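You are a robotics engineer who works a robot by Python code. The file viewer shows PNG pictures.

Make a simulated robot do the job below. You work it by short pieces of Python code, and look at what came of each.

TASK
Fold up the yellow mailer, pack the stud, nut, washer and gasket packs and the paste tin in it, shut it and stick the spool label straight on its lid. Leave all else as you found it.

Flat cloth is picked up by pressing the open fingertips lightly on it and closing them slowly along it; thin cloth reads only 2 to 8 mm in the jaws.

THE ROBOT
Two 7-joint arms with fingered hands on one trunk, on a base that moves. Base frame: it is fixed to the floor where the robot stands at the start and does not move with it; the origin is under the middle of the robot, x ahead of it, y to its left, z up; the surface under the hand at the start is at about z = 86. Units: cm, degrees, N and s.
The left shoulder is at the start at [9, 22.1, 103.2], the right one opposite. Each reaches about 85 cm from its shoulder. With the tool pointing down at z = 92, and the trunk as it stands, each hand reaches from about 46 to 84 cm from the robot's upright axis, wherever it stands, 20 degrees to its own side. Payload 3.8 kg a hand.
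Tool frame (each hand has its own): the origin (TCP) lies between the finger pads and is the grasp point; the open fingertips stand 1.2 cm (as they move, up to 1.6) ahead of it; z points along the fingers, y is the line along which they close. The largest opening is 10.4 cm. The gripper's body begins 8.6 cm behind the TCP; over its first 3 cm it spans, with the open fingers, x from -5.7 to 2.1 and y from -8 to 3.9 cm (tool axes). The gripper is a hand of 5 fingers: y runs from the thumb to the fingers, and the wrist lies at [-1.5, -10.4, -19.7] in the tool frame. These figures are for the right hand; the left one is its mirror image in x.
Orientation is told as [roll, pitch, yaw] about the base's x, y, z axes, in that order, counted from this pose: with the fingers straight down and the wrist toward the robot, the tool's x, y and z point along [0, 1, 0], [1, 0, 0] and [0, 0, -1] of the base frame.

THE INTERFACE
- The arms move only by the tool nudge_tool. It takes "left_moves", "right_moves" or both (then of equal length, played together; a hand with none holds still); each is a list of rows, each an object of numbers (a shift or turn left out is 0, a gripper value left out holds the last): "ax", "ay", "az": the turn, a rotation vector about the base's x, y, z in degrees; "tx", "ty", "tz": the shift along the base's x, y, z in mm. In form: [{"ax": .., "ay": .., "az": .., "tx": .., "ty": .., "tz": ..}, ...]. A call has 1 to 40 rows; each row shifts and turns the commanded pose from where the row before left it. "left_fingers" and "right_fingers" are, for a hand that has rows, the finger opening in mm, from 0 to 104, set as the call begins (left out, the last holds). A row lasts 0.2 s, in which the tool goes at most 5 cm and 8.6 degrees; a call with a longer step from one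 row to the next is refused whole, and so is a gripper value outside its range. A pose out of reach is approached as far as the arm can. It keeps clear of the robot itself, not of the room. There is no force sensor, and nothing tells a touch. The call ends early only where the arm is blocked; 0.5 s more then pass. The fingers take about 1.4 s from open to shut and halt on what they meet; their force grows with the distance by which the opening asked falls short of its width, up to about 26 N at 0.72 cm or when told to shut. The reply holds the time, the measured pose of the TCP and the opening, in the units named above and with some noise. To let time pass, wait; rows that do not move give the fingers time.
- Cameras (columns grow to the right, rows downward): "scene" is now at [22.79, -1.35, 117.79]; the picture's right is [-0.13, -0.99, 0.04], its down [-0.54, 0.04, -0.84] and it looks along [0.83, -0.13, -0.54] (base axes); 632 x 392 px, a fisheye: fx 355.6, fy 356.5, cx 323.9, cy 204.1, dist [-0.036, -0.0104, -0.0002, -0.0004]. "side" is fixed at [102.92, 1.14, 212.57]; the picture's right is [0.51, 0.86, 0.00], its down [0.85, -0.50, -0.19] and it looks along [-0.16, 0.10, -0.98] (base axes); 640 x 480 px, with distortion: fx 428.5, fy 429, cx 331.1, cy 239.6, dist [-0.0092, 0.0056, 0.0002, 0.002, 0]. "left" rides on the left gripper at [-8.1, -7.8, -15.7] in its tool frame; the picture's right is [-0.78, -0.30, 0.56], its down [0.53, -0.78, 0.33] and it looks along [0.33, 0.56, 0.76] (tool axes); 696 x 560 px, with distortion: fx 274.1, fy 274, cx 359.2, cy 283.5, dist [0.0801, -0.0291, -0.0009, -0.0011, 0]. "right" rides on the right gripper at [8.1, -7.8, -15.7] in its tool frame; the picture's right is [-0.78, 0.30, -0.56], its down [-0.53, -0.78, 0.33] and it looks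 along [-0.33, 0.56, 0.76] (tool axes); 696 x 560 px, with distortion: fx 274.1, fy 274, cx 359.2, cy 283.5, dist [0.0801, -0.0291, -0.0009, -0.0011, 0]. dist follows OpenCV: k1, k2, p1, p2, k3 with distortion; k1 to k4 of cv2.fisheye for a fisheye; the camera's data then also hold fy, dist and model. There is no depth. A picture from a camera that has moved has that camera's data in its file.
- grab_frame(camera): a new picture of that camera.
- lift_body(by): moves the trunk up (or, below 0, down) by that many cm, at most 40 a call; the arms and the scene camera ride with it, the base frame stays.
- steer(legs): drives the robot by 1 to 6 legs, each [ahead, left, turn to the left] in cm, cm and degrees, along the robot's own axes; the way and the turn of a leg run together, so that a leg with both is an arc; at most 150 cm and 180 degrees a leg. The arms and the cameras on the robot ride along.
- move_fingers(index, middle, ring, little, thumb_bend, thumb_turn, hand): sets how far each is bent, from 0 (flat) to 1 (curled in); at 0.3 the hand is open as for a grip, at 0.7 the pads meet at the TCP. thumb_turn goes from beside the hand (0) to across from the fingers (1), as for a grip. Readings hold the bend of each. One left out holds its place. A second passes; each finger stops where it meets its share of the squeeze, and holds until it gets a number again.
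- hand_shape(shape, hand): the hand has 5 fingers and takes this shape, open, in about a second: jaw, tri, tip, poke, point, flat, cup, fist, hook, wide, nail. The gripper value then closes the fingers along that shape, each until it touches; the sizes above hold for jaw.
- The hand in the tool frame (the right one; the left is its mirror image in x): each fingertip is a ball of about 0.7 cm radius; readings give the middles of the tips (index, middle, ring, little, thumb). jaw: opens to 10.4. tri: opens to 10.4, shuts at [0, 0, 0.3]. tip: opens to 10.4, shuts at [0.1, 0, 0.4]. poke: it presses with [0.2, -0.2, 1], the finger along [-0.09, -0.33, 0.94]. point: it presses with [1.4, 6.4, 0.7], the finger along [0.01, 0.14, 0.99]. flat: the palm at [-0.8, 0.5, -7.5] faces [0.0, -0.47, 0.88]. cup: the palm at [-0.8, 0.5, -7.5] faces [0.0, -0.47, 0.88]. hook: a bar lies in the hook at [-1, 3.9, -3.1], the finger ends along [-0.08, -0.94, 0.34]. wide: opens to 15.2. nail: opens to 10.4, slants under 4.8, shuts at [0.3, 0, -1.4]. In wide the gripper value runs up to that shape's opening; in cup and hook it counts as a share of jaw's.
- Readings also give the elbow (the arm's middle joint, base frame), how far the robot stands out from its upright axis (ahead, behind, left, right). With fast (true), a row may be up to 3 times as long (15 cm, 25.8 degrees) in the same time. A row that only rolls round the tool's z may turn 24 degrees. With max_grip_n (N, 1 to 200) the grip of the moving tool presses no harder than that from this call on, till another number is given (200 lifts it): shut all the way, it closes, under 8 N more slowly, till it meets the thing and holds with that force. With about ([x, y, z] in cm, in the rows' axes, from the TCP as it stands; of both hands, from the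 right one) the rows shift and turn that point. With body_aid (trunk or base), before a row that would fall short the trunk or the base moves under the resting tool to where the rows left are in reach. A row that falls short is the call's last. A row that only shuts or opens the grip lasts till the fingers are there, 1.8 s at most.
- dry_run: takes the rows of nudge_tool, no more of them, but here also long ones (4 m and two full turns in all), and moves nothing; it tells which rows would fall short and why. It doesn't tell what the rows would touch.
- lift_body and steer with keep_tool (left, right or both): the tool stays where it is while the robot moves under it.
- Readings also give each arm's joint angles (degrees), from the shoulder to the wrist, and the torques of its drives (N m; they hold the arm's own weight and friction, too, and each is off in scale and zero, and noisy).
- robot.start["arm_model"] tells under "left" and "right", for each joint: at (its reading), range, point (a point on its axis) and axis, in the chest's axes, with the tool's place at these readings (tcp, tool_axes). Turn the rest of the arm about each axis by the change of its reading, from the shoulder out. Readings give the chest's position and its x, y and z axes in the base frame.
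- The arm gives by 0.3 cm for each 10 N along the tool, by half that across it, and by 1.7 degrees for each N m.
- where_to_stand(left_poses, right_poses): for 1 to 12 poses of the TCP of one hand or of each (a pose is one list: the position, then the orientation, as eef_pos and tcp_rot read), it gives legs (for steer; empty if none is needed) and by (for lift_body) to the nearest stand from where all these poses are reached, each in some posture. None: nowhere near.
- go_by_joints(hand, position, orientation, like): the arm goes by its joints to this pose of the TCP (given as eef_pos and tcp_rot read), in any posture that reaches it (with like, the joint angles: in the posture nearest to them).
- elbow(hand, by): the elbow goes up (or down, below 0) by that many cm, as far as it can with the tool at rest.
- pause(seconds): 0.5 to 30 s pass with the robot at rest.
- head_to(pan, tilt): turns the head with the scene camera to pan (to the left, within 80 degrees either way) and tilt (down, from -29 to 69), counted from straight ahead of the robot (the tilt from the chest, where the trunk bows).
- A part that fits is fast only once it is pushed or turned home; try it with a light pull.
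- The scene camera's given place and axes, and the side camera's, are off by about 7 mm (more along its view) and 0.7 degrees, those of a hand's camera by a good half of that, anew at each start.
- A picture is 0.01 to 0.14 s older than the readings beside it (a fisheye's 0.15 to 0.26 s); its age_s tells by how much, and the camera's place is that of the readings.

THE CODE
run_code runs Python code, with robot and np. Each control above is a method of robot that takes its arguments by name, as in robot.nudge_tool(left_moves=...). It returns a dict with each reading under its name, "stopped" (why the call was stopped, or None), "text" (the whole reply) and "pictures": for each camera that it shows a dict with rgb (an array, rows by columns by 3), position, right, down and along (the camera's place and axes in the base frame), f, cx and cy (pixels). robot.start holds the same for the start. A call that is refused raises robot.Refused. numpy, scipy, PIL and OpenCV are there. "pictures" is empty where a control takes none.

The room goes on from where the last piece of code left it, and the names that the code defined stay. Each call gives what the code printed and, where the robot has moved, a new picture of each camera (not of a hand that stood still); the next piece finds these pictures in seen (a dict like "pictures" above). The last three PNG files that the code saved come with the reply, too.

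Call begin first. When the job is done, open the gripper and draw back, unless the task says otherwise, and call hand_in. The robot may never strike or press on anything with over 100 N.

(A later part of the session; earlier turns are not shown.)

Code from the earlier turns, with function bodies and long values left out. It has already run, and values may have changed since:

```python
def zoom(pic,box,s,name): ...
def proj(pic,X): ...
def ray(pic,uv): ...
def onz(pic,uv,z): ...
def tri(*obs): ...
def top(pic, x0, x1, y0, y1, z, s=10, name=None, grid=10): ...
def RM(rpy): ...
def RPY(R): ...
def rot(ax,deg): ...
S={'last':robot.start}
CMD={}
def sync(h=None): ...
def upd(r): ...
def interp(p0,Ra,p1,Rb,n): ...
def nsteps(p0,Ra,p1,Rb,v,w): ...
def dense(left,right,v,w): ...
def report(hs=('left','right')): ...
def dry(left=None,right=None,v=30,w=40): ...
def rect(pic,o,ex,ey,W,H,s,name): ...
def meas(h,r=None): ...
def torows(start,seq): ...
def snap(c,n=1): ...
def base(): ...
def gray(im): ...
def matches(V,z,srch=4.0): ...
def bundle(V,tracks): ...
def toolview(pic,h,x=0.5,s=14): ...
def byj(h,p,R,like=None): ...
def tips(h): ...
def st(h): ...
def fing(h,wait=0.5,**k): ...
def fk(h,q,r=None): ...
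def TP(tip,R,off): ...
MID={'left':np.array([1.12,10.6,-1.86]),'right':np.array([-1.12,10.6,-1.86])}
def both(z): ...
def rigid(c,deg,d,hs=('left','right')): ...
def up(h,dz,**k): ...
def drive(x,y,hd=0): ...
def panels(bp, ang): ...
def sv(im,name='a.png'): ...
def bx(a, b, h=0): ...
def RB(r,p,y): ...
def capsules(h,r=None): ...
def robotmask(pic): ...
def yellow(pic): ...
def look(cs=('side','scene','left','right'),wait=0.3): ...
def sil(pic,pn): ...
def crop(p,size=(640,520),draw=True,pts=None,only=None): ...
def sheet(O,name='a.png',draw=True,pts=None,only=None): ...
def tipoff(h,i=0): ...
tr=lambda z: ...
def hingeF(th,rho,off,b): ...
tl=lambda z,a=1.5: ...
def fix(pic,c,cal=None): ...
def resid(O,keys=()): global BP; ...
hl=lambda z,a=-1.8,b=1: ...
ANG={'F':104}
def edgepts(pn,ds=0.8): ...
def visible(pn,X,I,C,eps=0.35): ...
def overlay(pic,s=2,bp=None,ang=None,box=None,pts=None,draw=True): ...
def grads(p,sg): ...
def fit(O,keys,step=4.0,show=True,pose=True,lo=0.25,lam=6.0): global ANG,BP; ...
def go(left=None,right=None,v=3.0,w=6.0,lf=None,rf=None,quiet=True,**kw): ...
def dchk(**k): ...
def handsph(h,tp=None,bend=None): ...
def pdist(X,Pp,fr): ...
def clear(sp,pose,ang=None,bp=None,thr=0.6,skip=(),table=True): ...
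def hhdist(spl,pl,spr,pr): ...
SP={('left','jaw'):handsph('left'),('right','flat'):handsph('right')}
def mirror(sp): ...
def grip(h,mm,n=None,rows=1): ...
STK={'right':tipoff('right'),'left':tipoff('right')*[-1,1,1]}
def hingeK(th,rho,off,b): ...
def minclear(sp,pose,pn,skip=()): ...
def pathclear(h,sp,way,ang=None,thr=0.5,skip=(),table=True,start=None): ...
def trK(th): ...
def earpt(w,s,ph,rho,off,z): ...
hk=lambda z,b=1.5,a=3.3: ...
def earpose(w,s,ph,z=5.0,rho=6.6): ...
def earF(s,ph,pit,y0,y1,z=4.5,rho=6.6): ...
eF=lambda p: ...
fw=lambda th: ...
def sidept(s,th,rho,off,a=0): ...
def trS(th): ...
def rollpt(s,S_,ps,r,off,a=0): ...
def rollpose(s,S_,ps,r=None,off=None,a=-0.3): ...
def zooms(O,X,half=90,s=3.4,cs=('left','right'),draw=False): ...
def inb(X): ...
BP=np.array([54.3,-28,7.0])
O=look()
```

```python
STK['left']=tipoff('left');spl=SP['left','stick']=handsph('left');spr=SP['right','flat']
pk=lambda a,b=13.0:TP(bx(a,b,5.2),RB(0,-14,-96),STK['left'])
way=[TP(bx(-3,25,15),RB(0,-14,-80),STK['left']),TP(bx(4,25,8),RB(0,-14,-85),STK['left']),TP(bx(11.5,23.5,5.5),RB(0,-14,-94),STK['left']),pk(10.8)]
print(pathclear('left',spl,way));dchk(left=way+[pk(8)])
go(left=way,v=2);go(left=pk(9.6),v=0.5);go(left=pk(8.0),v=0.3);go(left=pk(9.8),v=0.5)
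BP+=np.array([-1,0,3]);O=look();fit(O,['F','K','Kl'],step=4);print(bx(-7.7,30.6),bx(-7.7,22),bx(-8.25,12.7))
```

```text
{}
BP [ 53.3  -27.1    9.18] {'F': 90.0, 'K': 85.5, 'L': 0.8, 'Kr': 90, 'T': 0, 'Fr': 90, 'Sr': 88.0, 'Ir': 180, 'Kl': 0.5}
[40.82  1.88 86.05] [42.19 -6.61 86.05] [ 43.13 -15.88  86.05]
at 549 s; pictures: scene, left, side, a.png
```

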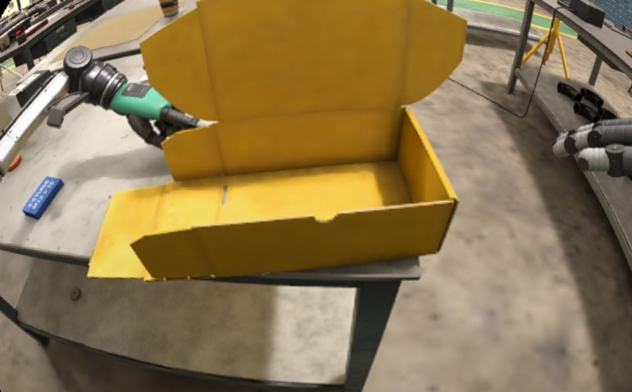

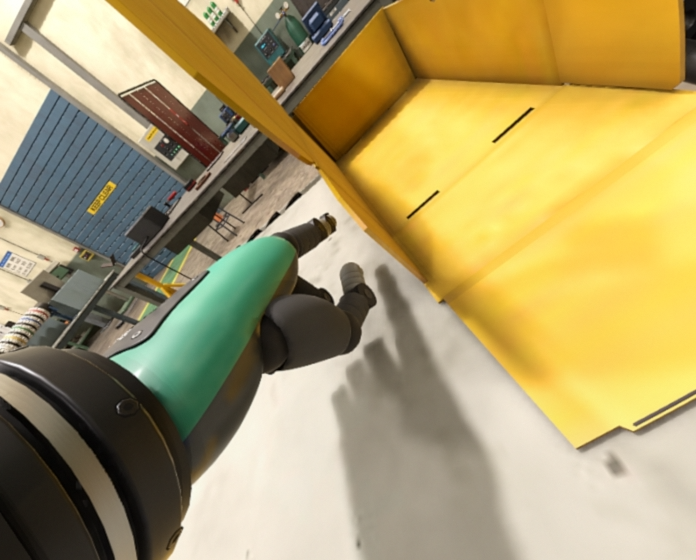

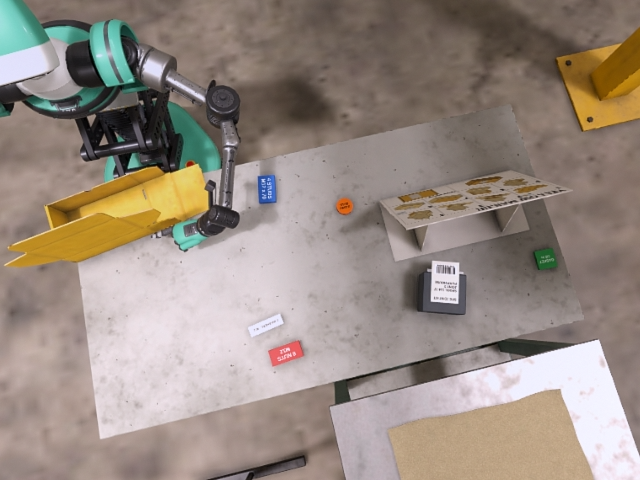

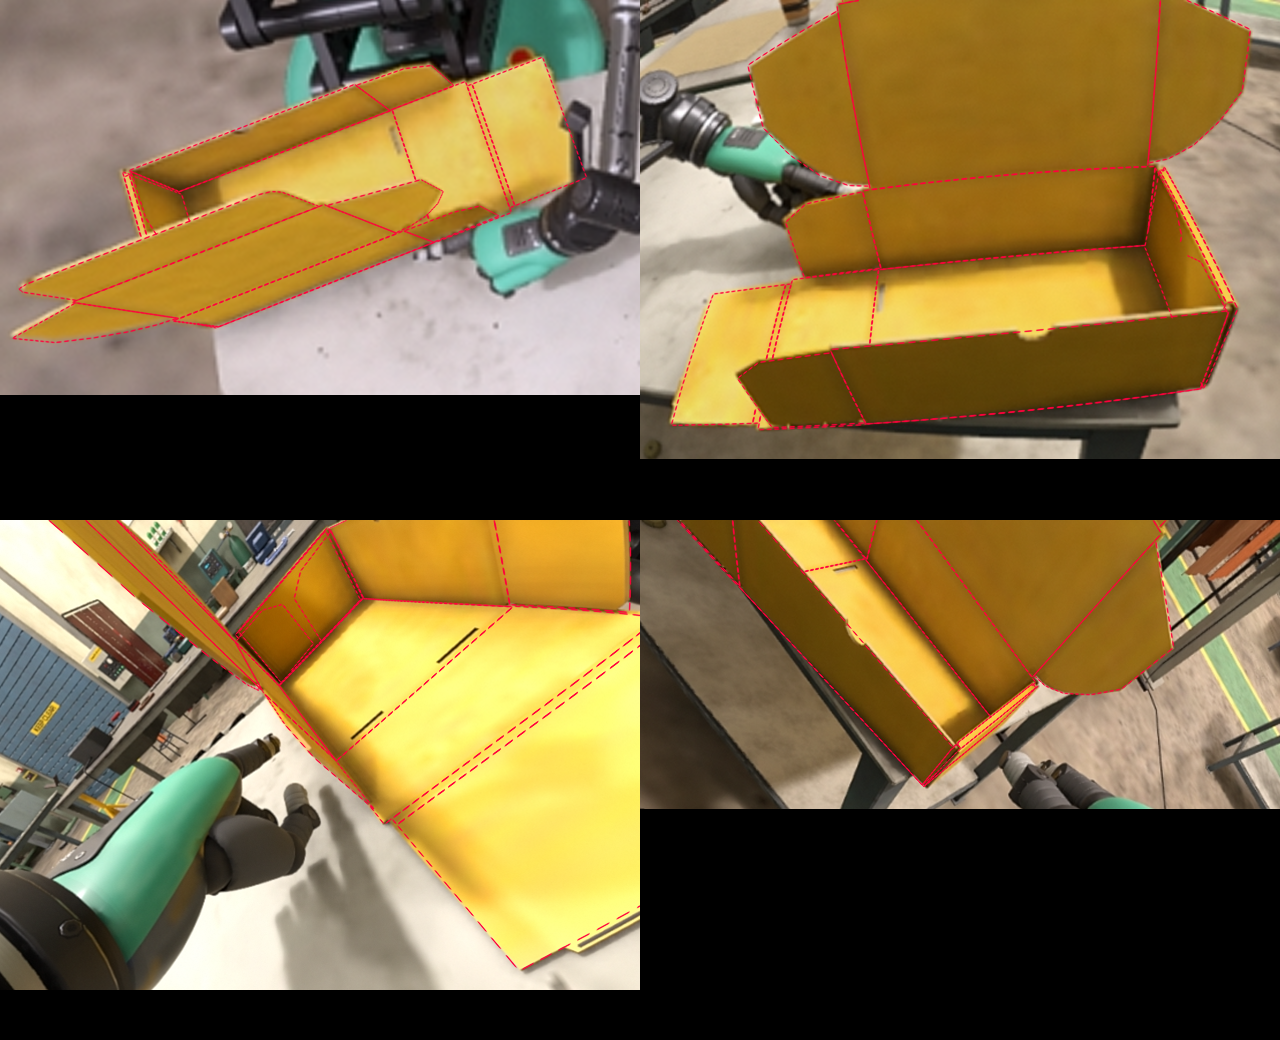

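```python
hr=lambda z,b=-3.5,a=3.6:TP(bx(a,b,z),RB(0,17,15),MID['right'])
wr=[TP(bx(-2,-12,14),RB(0,12,22),MID['right']),hr(13),hr(2)]
print(pathclear('right',spr,wr,thr=0.8),clear(spr,hr(0.8),thr=1.5,skip=['base'],table=False))
wl=[TP(bx(11,19.5,5.3),RB(0,-14,-94),STK['left']),earpose('K',1,-12)]
print(pathclear('left',spl,wl),[clear(spl,earpose('K',1,p),dict(ANG,Kl=p)) for p in [0,30,60,90,125]],hhdist(spl,earpose('K',1,125),spr,hr(0.8)))
dchk(right=wr);dchk(left=wl+[earpose('K',1,p) for p in [30,90,128]])
go(right=wr[:2]);go(right=wr[2],v=2);go(right=hr(-0.3),v=0.5);st('right')
go(left=wl,v=1.5)
go(left=[earpose('K',1,p) for p in range(-5,129,5)]+[earpose('K',1,127)],v=0.7,w=3);ANG['Kl']=122
O=look();fit(O,['K','L','Kl'],step=4,show=False);sheet(O,'a.png')
go(left=[earpose('K',1,p) for p in range(120,70,-5)],v=0.5,w=3);ANG['Kl']=90
O=look();fit(O,['K','L','Kl'],step=4,show=False);sheet(O,'b.png')
```

```text
{} {'F:thumb': 1.4}
{} [{'Kl:idx': 0.0}, {'Kl:idx': 0.1}, {'Kl:idx': 0.1}, {'Kl:idx': 0.1}, {'Kl:idx': 0.1}] 8.4
right cmd [ 47.21 -33.33  87.07] err [-0.19  0.2   0.34] rot [ 0.4 -1.6  0. ] bend [0.0, 0.0, 0.0, 0.0, 0.32, 0.0] tipz [87.12 86.7  87.24 88.97 90.37] tq [10.9, 0.65, 6.53, -0.89, -0.14, 0.2, 0.04]
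BP [ 53.26 -27.33  10.45] {'F': 90.0, 'K': 85.5, 'L': 0.8, 'Kr': 90, 'T': 0, 'Fr': 90, 'Sr': 88.0, 'Ir': 180, 'Kl': 132.2}
BP [ 53.26 -27.25  10.45] {'F': 90.0, 'K': 85.8, 'L': 0.2, 'Kr': 90, 'T': 0, 'Fr': 90, 'Sr': 88.0, 'Ir': 180, 'Kl': 91.0}
at 572 s; pictures: scene, right, left, side, a.png, b.png
```

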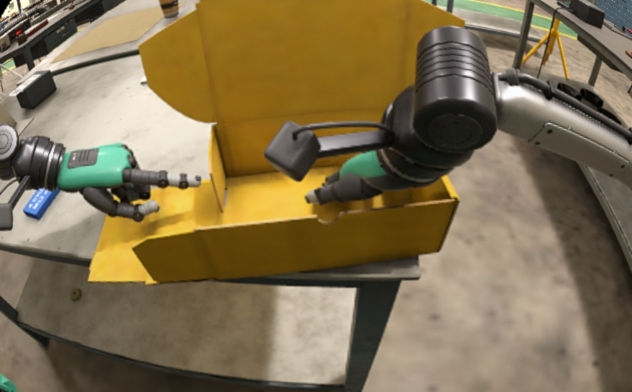

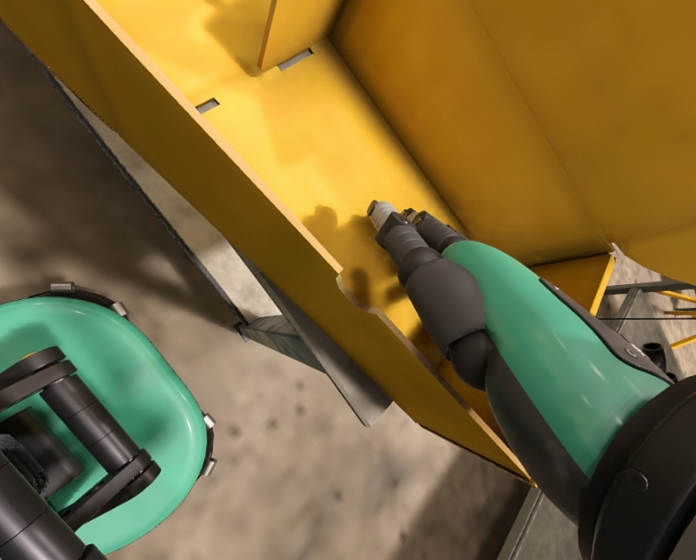

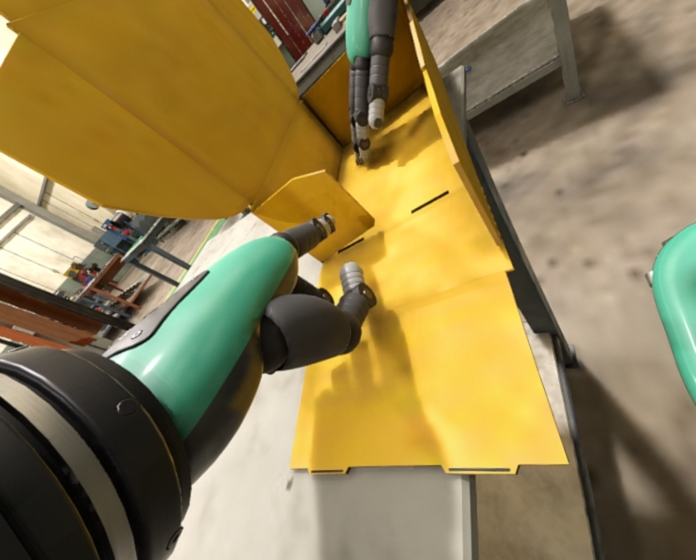

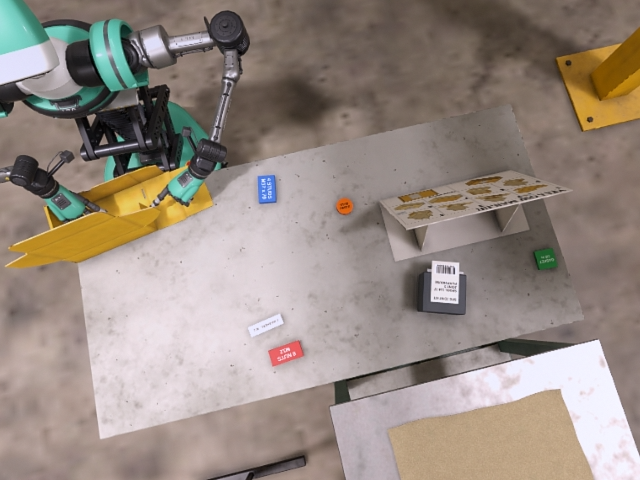

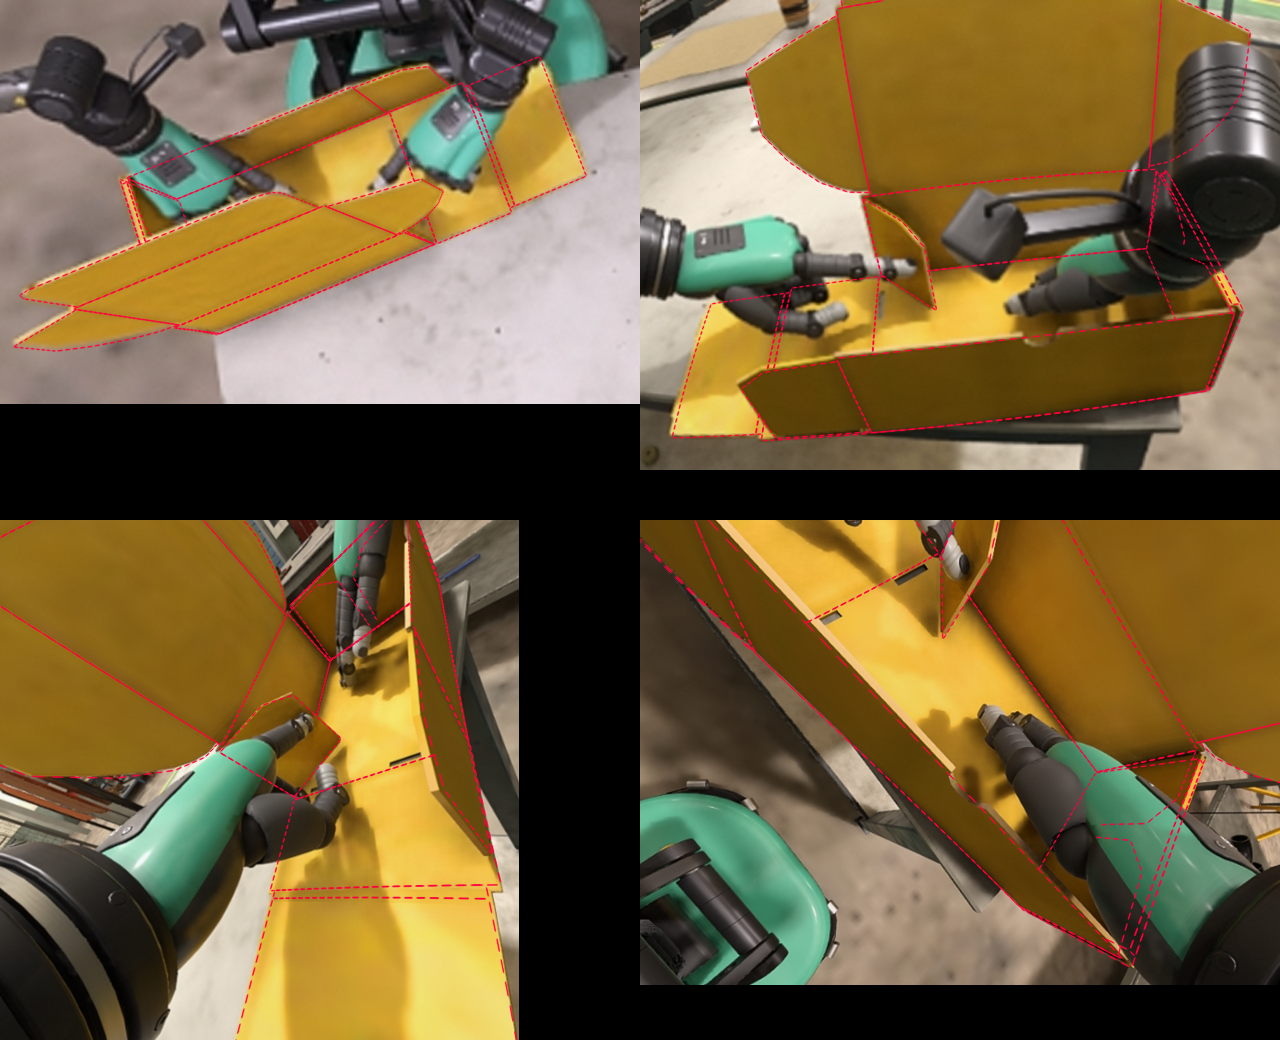

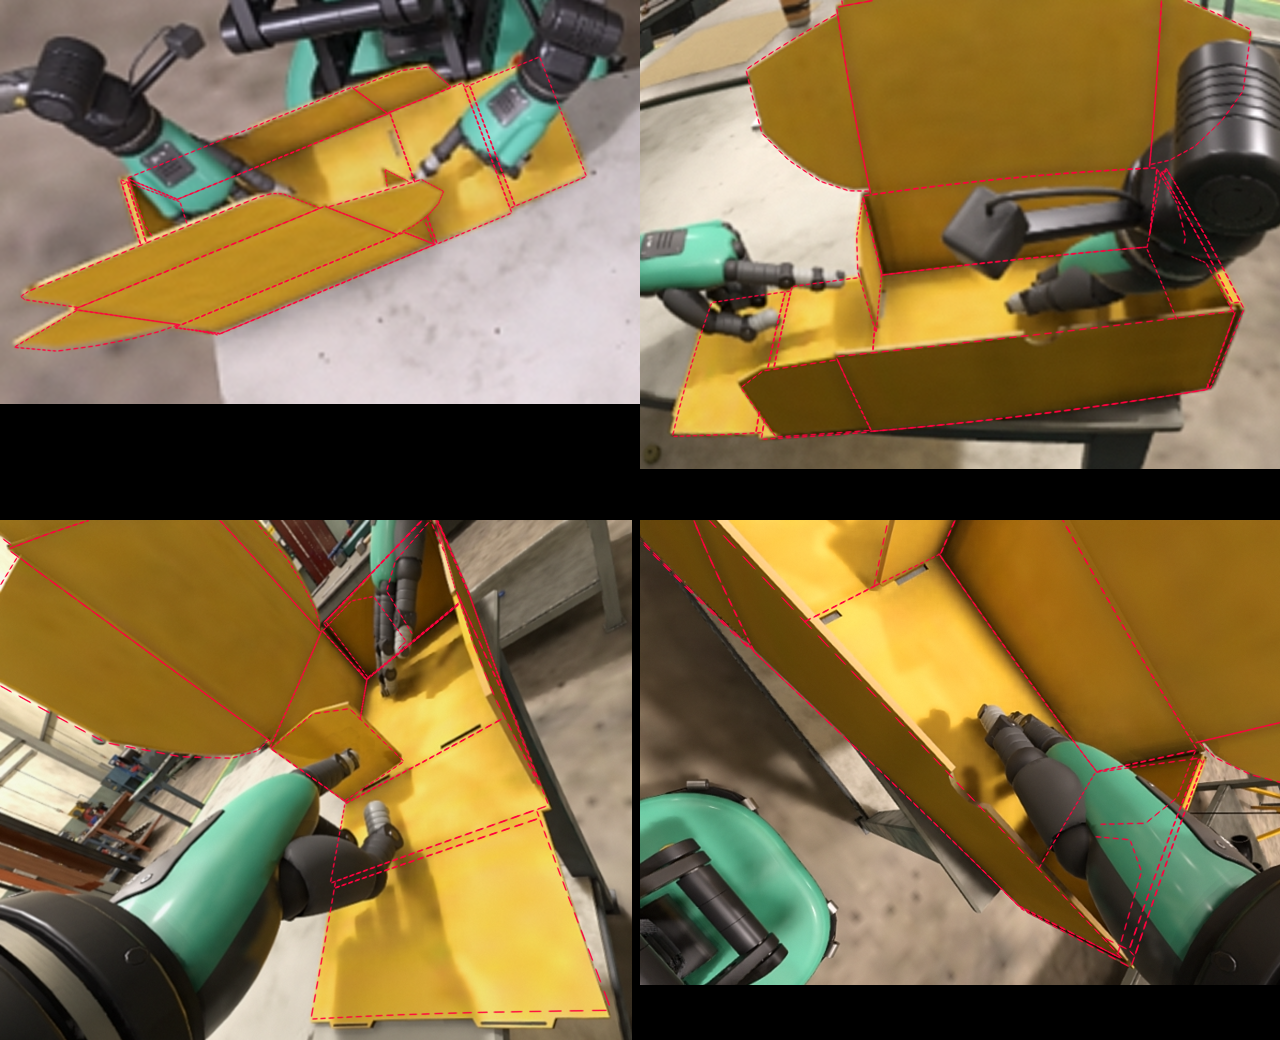

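```python
for pit,y0,y1 in [(-7,76,80),(-12,82,82),(-14,88,85),(-18,92,88)]:
    eF=lambda p:earF(1,p,pit,y0,y1,z=4.8)
    way=[TP(bx(0,23,14),RB(0,pit,-y0),STK['left']),TP(bx(-11,21,13),RB(0,pit,-y0),STK['left']),eF(-13)]
    t=dry(left=way+[eF(p) for p in [0,20,40,80,128]]).split('\n')[0]
    print(pit,y0,t[:120],pathclear('left',spl,way),[clear(spl,eF(p),dict(ANG,Fl=p)) for p in [0,30,60,90,125]])
    if 'every' in t: break
```

```text
-7 76 every row is in reach {} [{'Fl:idx': 0.1}, {'Fl:idx': 0.1}, {'Fl:idx': 0.1}, {'Fl:idx': 0.1}, {'Fl:idx': 0.1}]
at 572 s; pictures: scene, side
```

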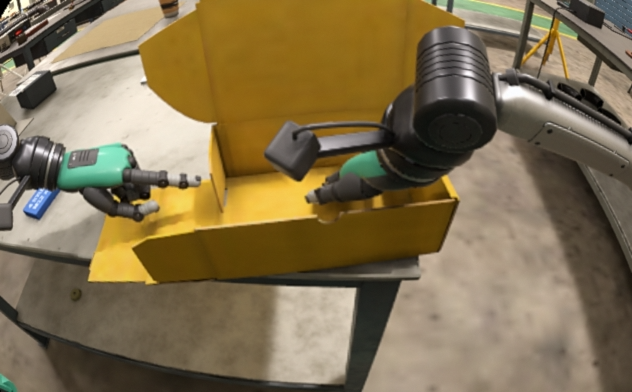

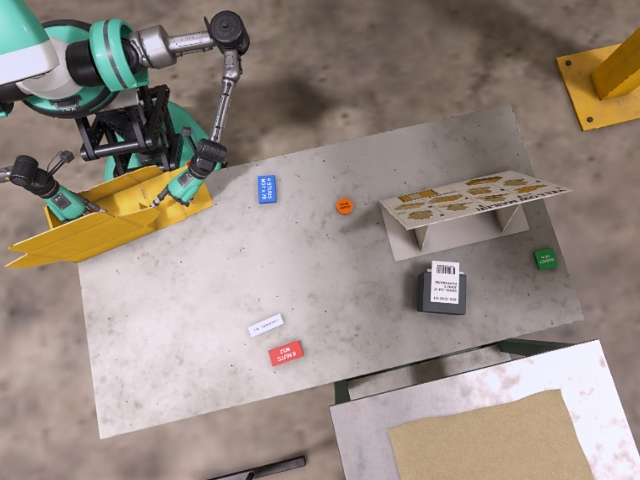

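```python
go(left=way,v=2)
go(left=[eF(p) for p in range(-5,129,5)]+[eF(128)],v=0.7,w=3);ANG['Fl']=126
O=look();fit(O,['F','Fl'],step=4,show=False);sheet(O,'a.png')
go(left=[eF(p) for p in range(120,70,-5)],v=0.5,w=3);ANG['Fl']=90
O=look();fit(O,['F','K','Kl','Fl'],step=4,show=False);sheet(O,'b.png');print(bx(-7.7,30.6),bx(-7.7,22))
```

```text
BP [ 53.22 -27.29  10.38] {'F': 90.8, 'K': 85.8, 'L': 0.2, 'Kr': 90, 'T': 0, 'Fr': 90, 'Sr': 88.0, 'Ir': 180, 'Kl': 91.0, 'Fl': 130.8}
BP [ 53.22 -27.21  10.3 ] {'F': 90.5, 'K': 85.5, 'L': 0.2, 'Kr': 90, 'T': 0, 'Fr': 90, 'Sr': 88.0, 'Ir': 180, 'Kl': 91.0, 'Fl': 93.5}
[40.18  1.52 86.05] [41.72 -6.94 86.05]
at 588 s; pictures: scene, left, side, a.png, b.png
```

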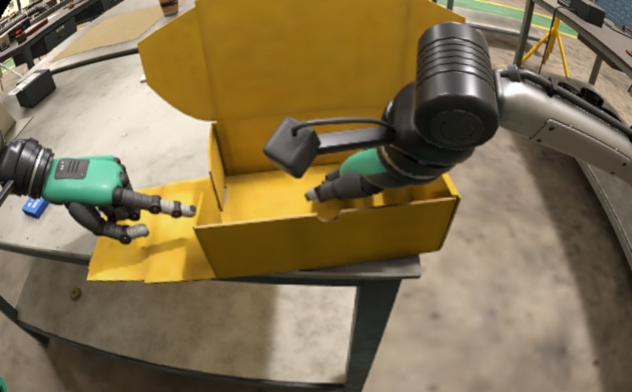

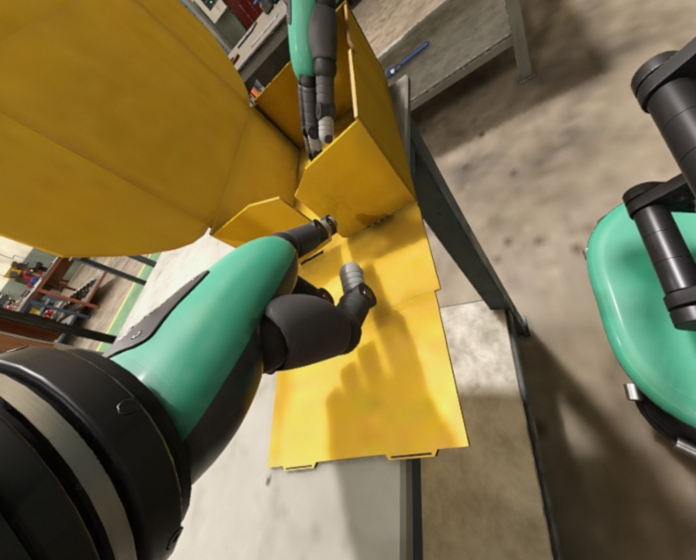

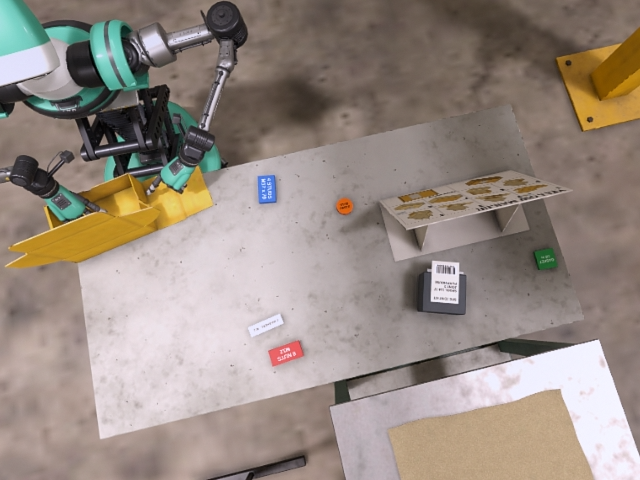

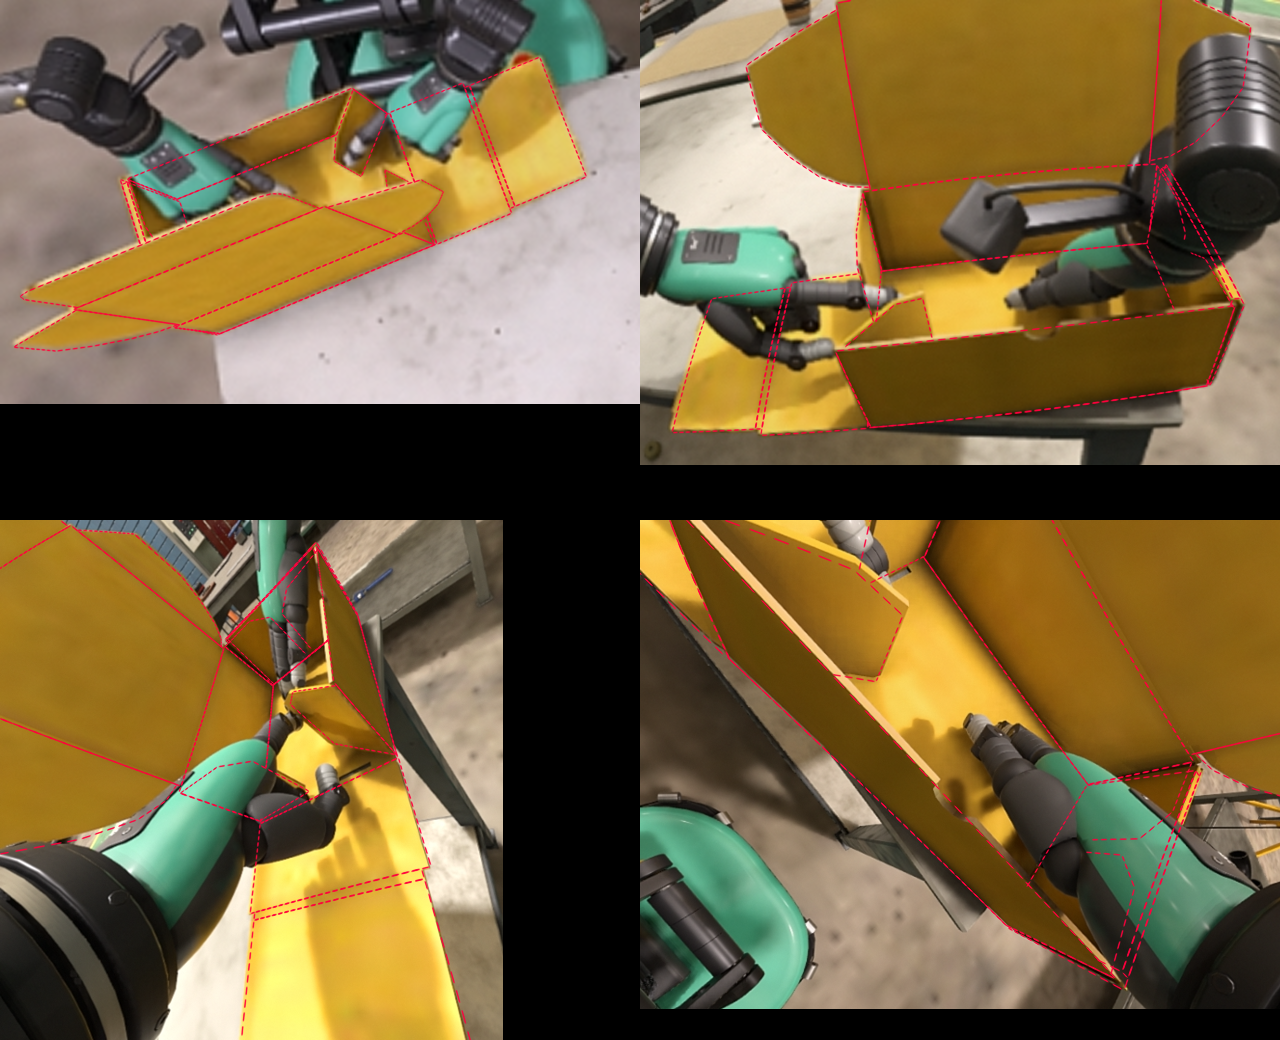

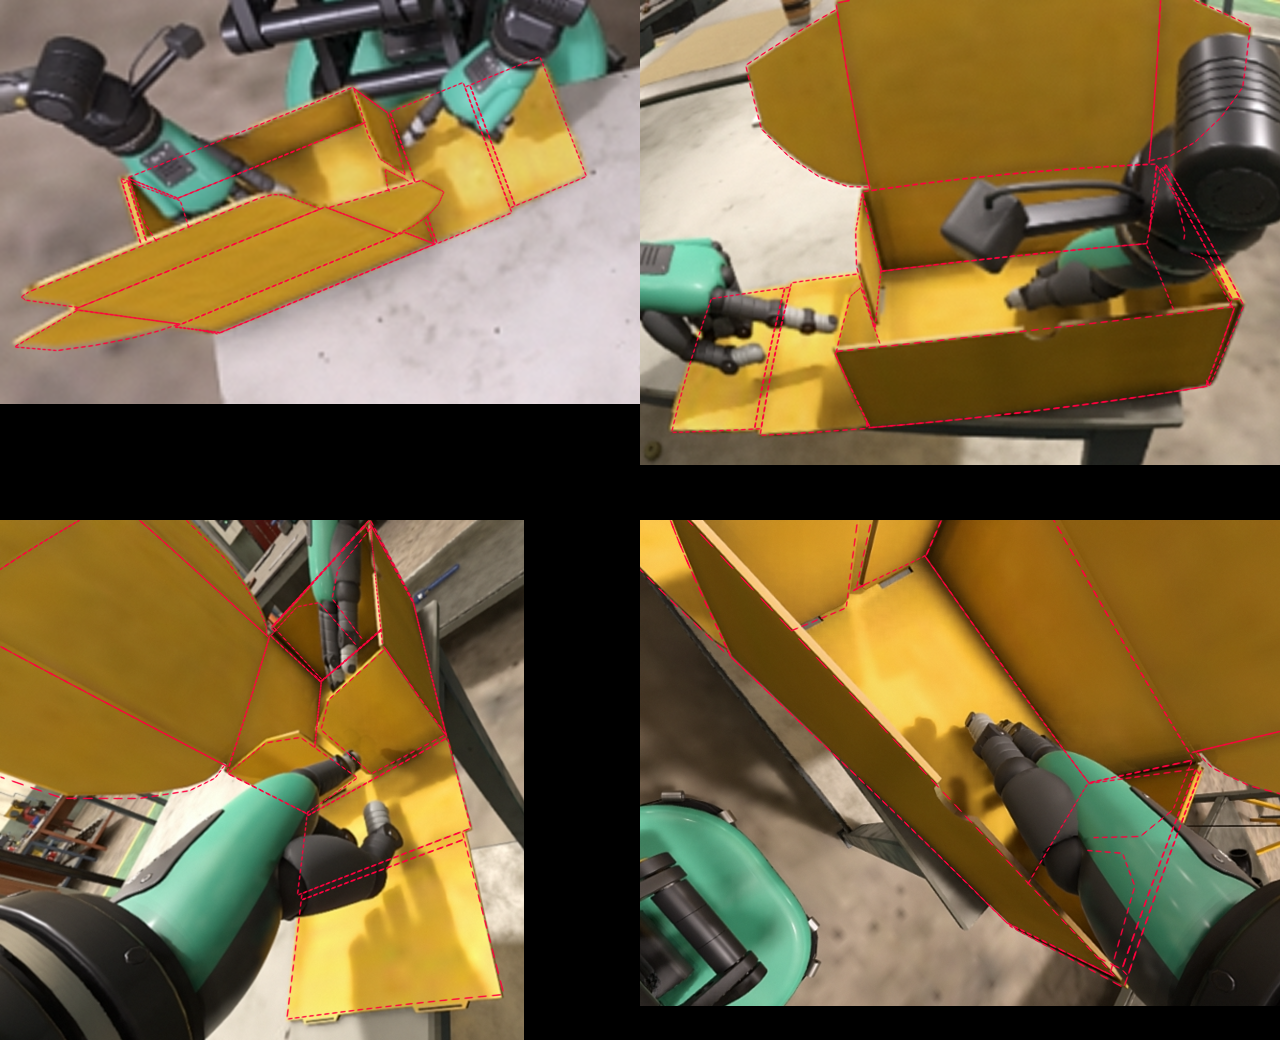

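```python
def tlS(th):
    a=np.interp(th,[15,40],[-6.3,-1.0]);rho=np.interp(th,[0,40,88],[15.6,14,8.5]);yaw=np.interp(th,[15,45],[-58,-85]);pit=np.interp(th,[0,15,35,90],[-44,-42,-30,-25])
    return TP(sidept(1,th,rho,1.0,a),RB(0,pit,yaw),STK['left'])
way=[TP(bx(-4,26,9),RB(0,-20,-70),STK['left']),TP(bx(-10,32,7),RB(0,-44,-60),STK['left']),TP(bx(-10,32,-3),RB(0,-44,-58),STK['left']),tlS(-7)]
print(pathclear('left',spl,way,thr=0.8));print([(t,clear(spl,tlS(t),dict(ANG,Sl=t),thr=0.8)) for t in [0,10,20,25,30,35,45,70,86]])
print(dry(left=way+[tlS(t) for t in [15,30,45,86]]).split('\n')[0])
```

```text
{}
[(0, {'Il:idx': 0.2}), (10, {'Il:idx': 0.2}), (20, {'Il:idx': 0.2}), (25, {'Il:idx': 0.2}), (30, {'Il:idx': 0.2}), (35, {'Il:idx': 0.2}), (45, {'Il:idx': 0.2}), (70, {'Ml:idx': 0.7, 'Il:idx': 0.2}), (86, {'Sl:idx': 0.2, 'Ml:idx': 0.2, 'Il:idx': 0.4})]
every row is in reach
at 588 s; pictures: scene, side
```

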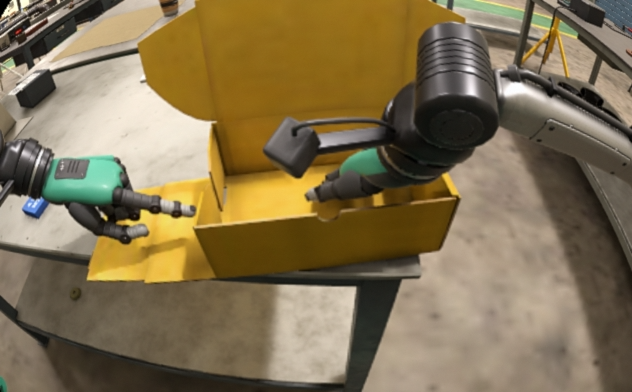

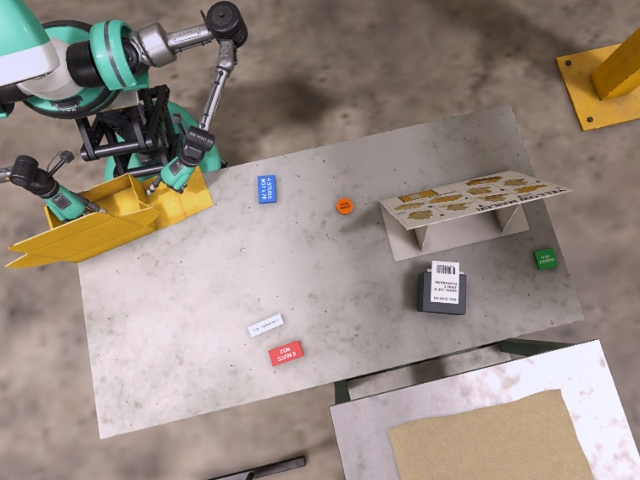

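```python
go(left=way[:3],v=2);go(left=way[3],v=1)
go(left=[tlS(t) for t in range(-4,46,3)],v=0.8,w=3);st('left');st('right');ANG['Sl']=44
O=look();fit(O,['Sl','Il'],step=4,show=False);sheet(O,'a.png')
go(left=[tlS(t) for t in range(48,87,3)]+[tlS(86)],v=0.7,w=3);st('left');st('right')
go(left=[tlS(t) for t in range(82,42,-5)],v=0.6,w=3);ANG['Sl']=55
O=look();fit(O,['F','K','Sl','Il'],step=4,show=False);sheet(O,'b.png')
```

```text
left cmd [47.1   2.51 88.46] err [ 0.12 -0.06 -0.06] rot [-0.2 -0.1  0. ] bend [0.02, 1.0, 0.99, 0.98, 0.99, 0.86] tipz [94.52 93.02 93.26 93.45 92.16] tq [4.61, -3.1, 8.02, 1.06, 1.21, 0.01, 0.02]
right cmd [ 47.21 -33.33  87.07] err [-0.17  0.21  0.38] rot [ 0.6 -2.   0.1] bend [0.0, 0.0, 0.0, 0.0, 0.32, 0.0] tipz [87.24 86.71 87.37 89.08 90.47] tq [9.94, 0.02, 4.9, -0.56, 0.46, -0.41, -0.08]
BP [ 53.22 -27.25  10.15] {'F': 90.5, 'K': 85.5, 'L': 0.2, 'Kr': 90, 'T': 0, 'Fr': 90, 'Sr': 88.0, 'Ir': 180, 'Kl': 91.0, 'Fl': 93.5, 'Sl': 41.8, 'Il': 7.2}
left cmd [48.74 -5.8  88.9 ] err [ 0.26 -0.07  0.03] rot [-0.6 -0.1  0. ] bend [0.0, 1.0, 0.99, 0.98, 0.99, 0.86] tipz [95.44 93.74 94.01 94.21 92.6 ] tq [5.21, -2.74, 6.75, 0.8, 0.51, -0.08, -0.14]
right cmd [ 47.21 -33.33  87.07] err [-0.18  0.2   0.39] rot [ 0.6 -2.   0.1] bend [0.0, 0.0, 0.0, 0.0, 0.32, 0.0] tipz [87.25 86.72 87.38 89.09 90.48] tq [9.79, 0.2, 4.57, -0.47, 0.45, -0.32, -0.07]
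BP [ 53.22 -27.25  10.08] {'F': 90.5, 'K': 85.5, 'L': 0.2, 'Kr': 90, 'T': 0, 'Fr': 90, 'Sr': 88.0, 'Ir': 180, 'Kl': 91.0, 'Fl': 93.5, 'Sl': 50.8, 'Il': 5.5}
at 610 s; pictures: scene, left, side, a.png, b.png
```

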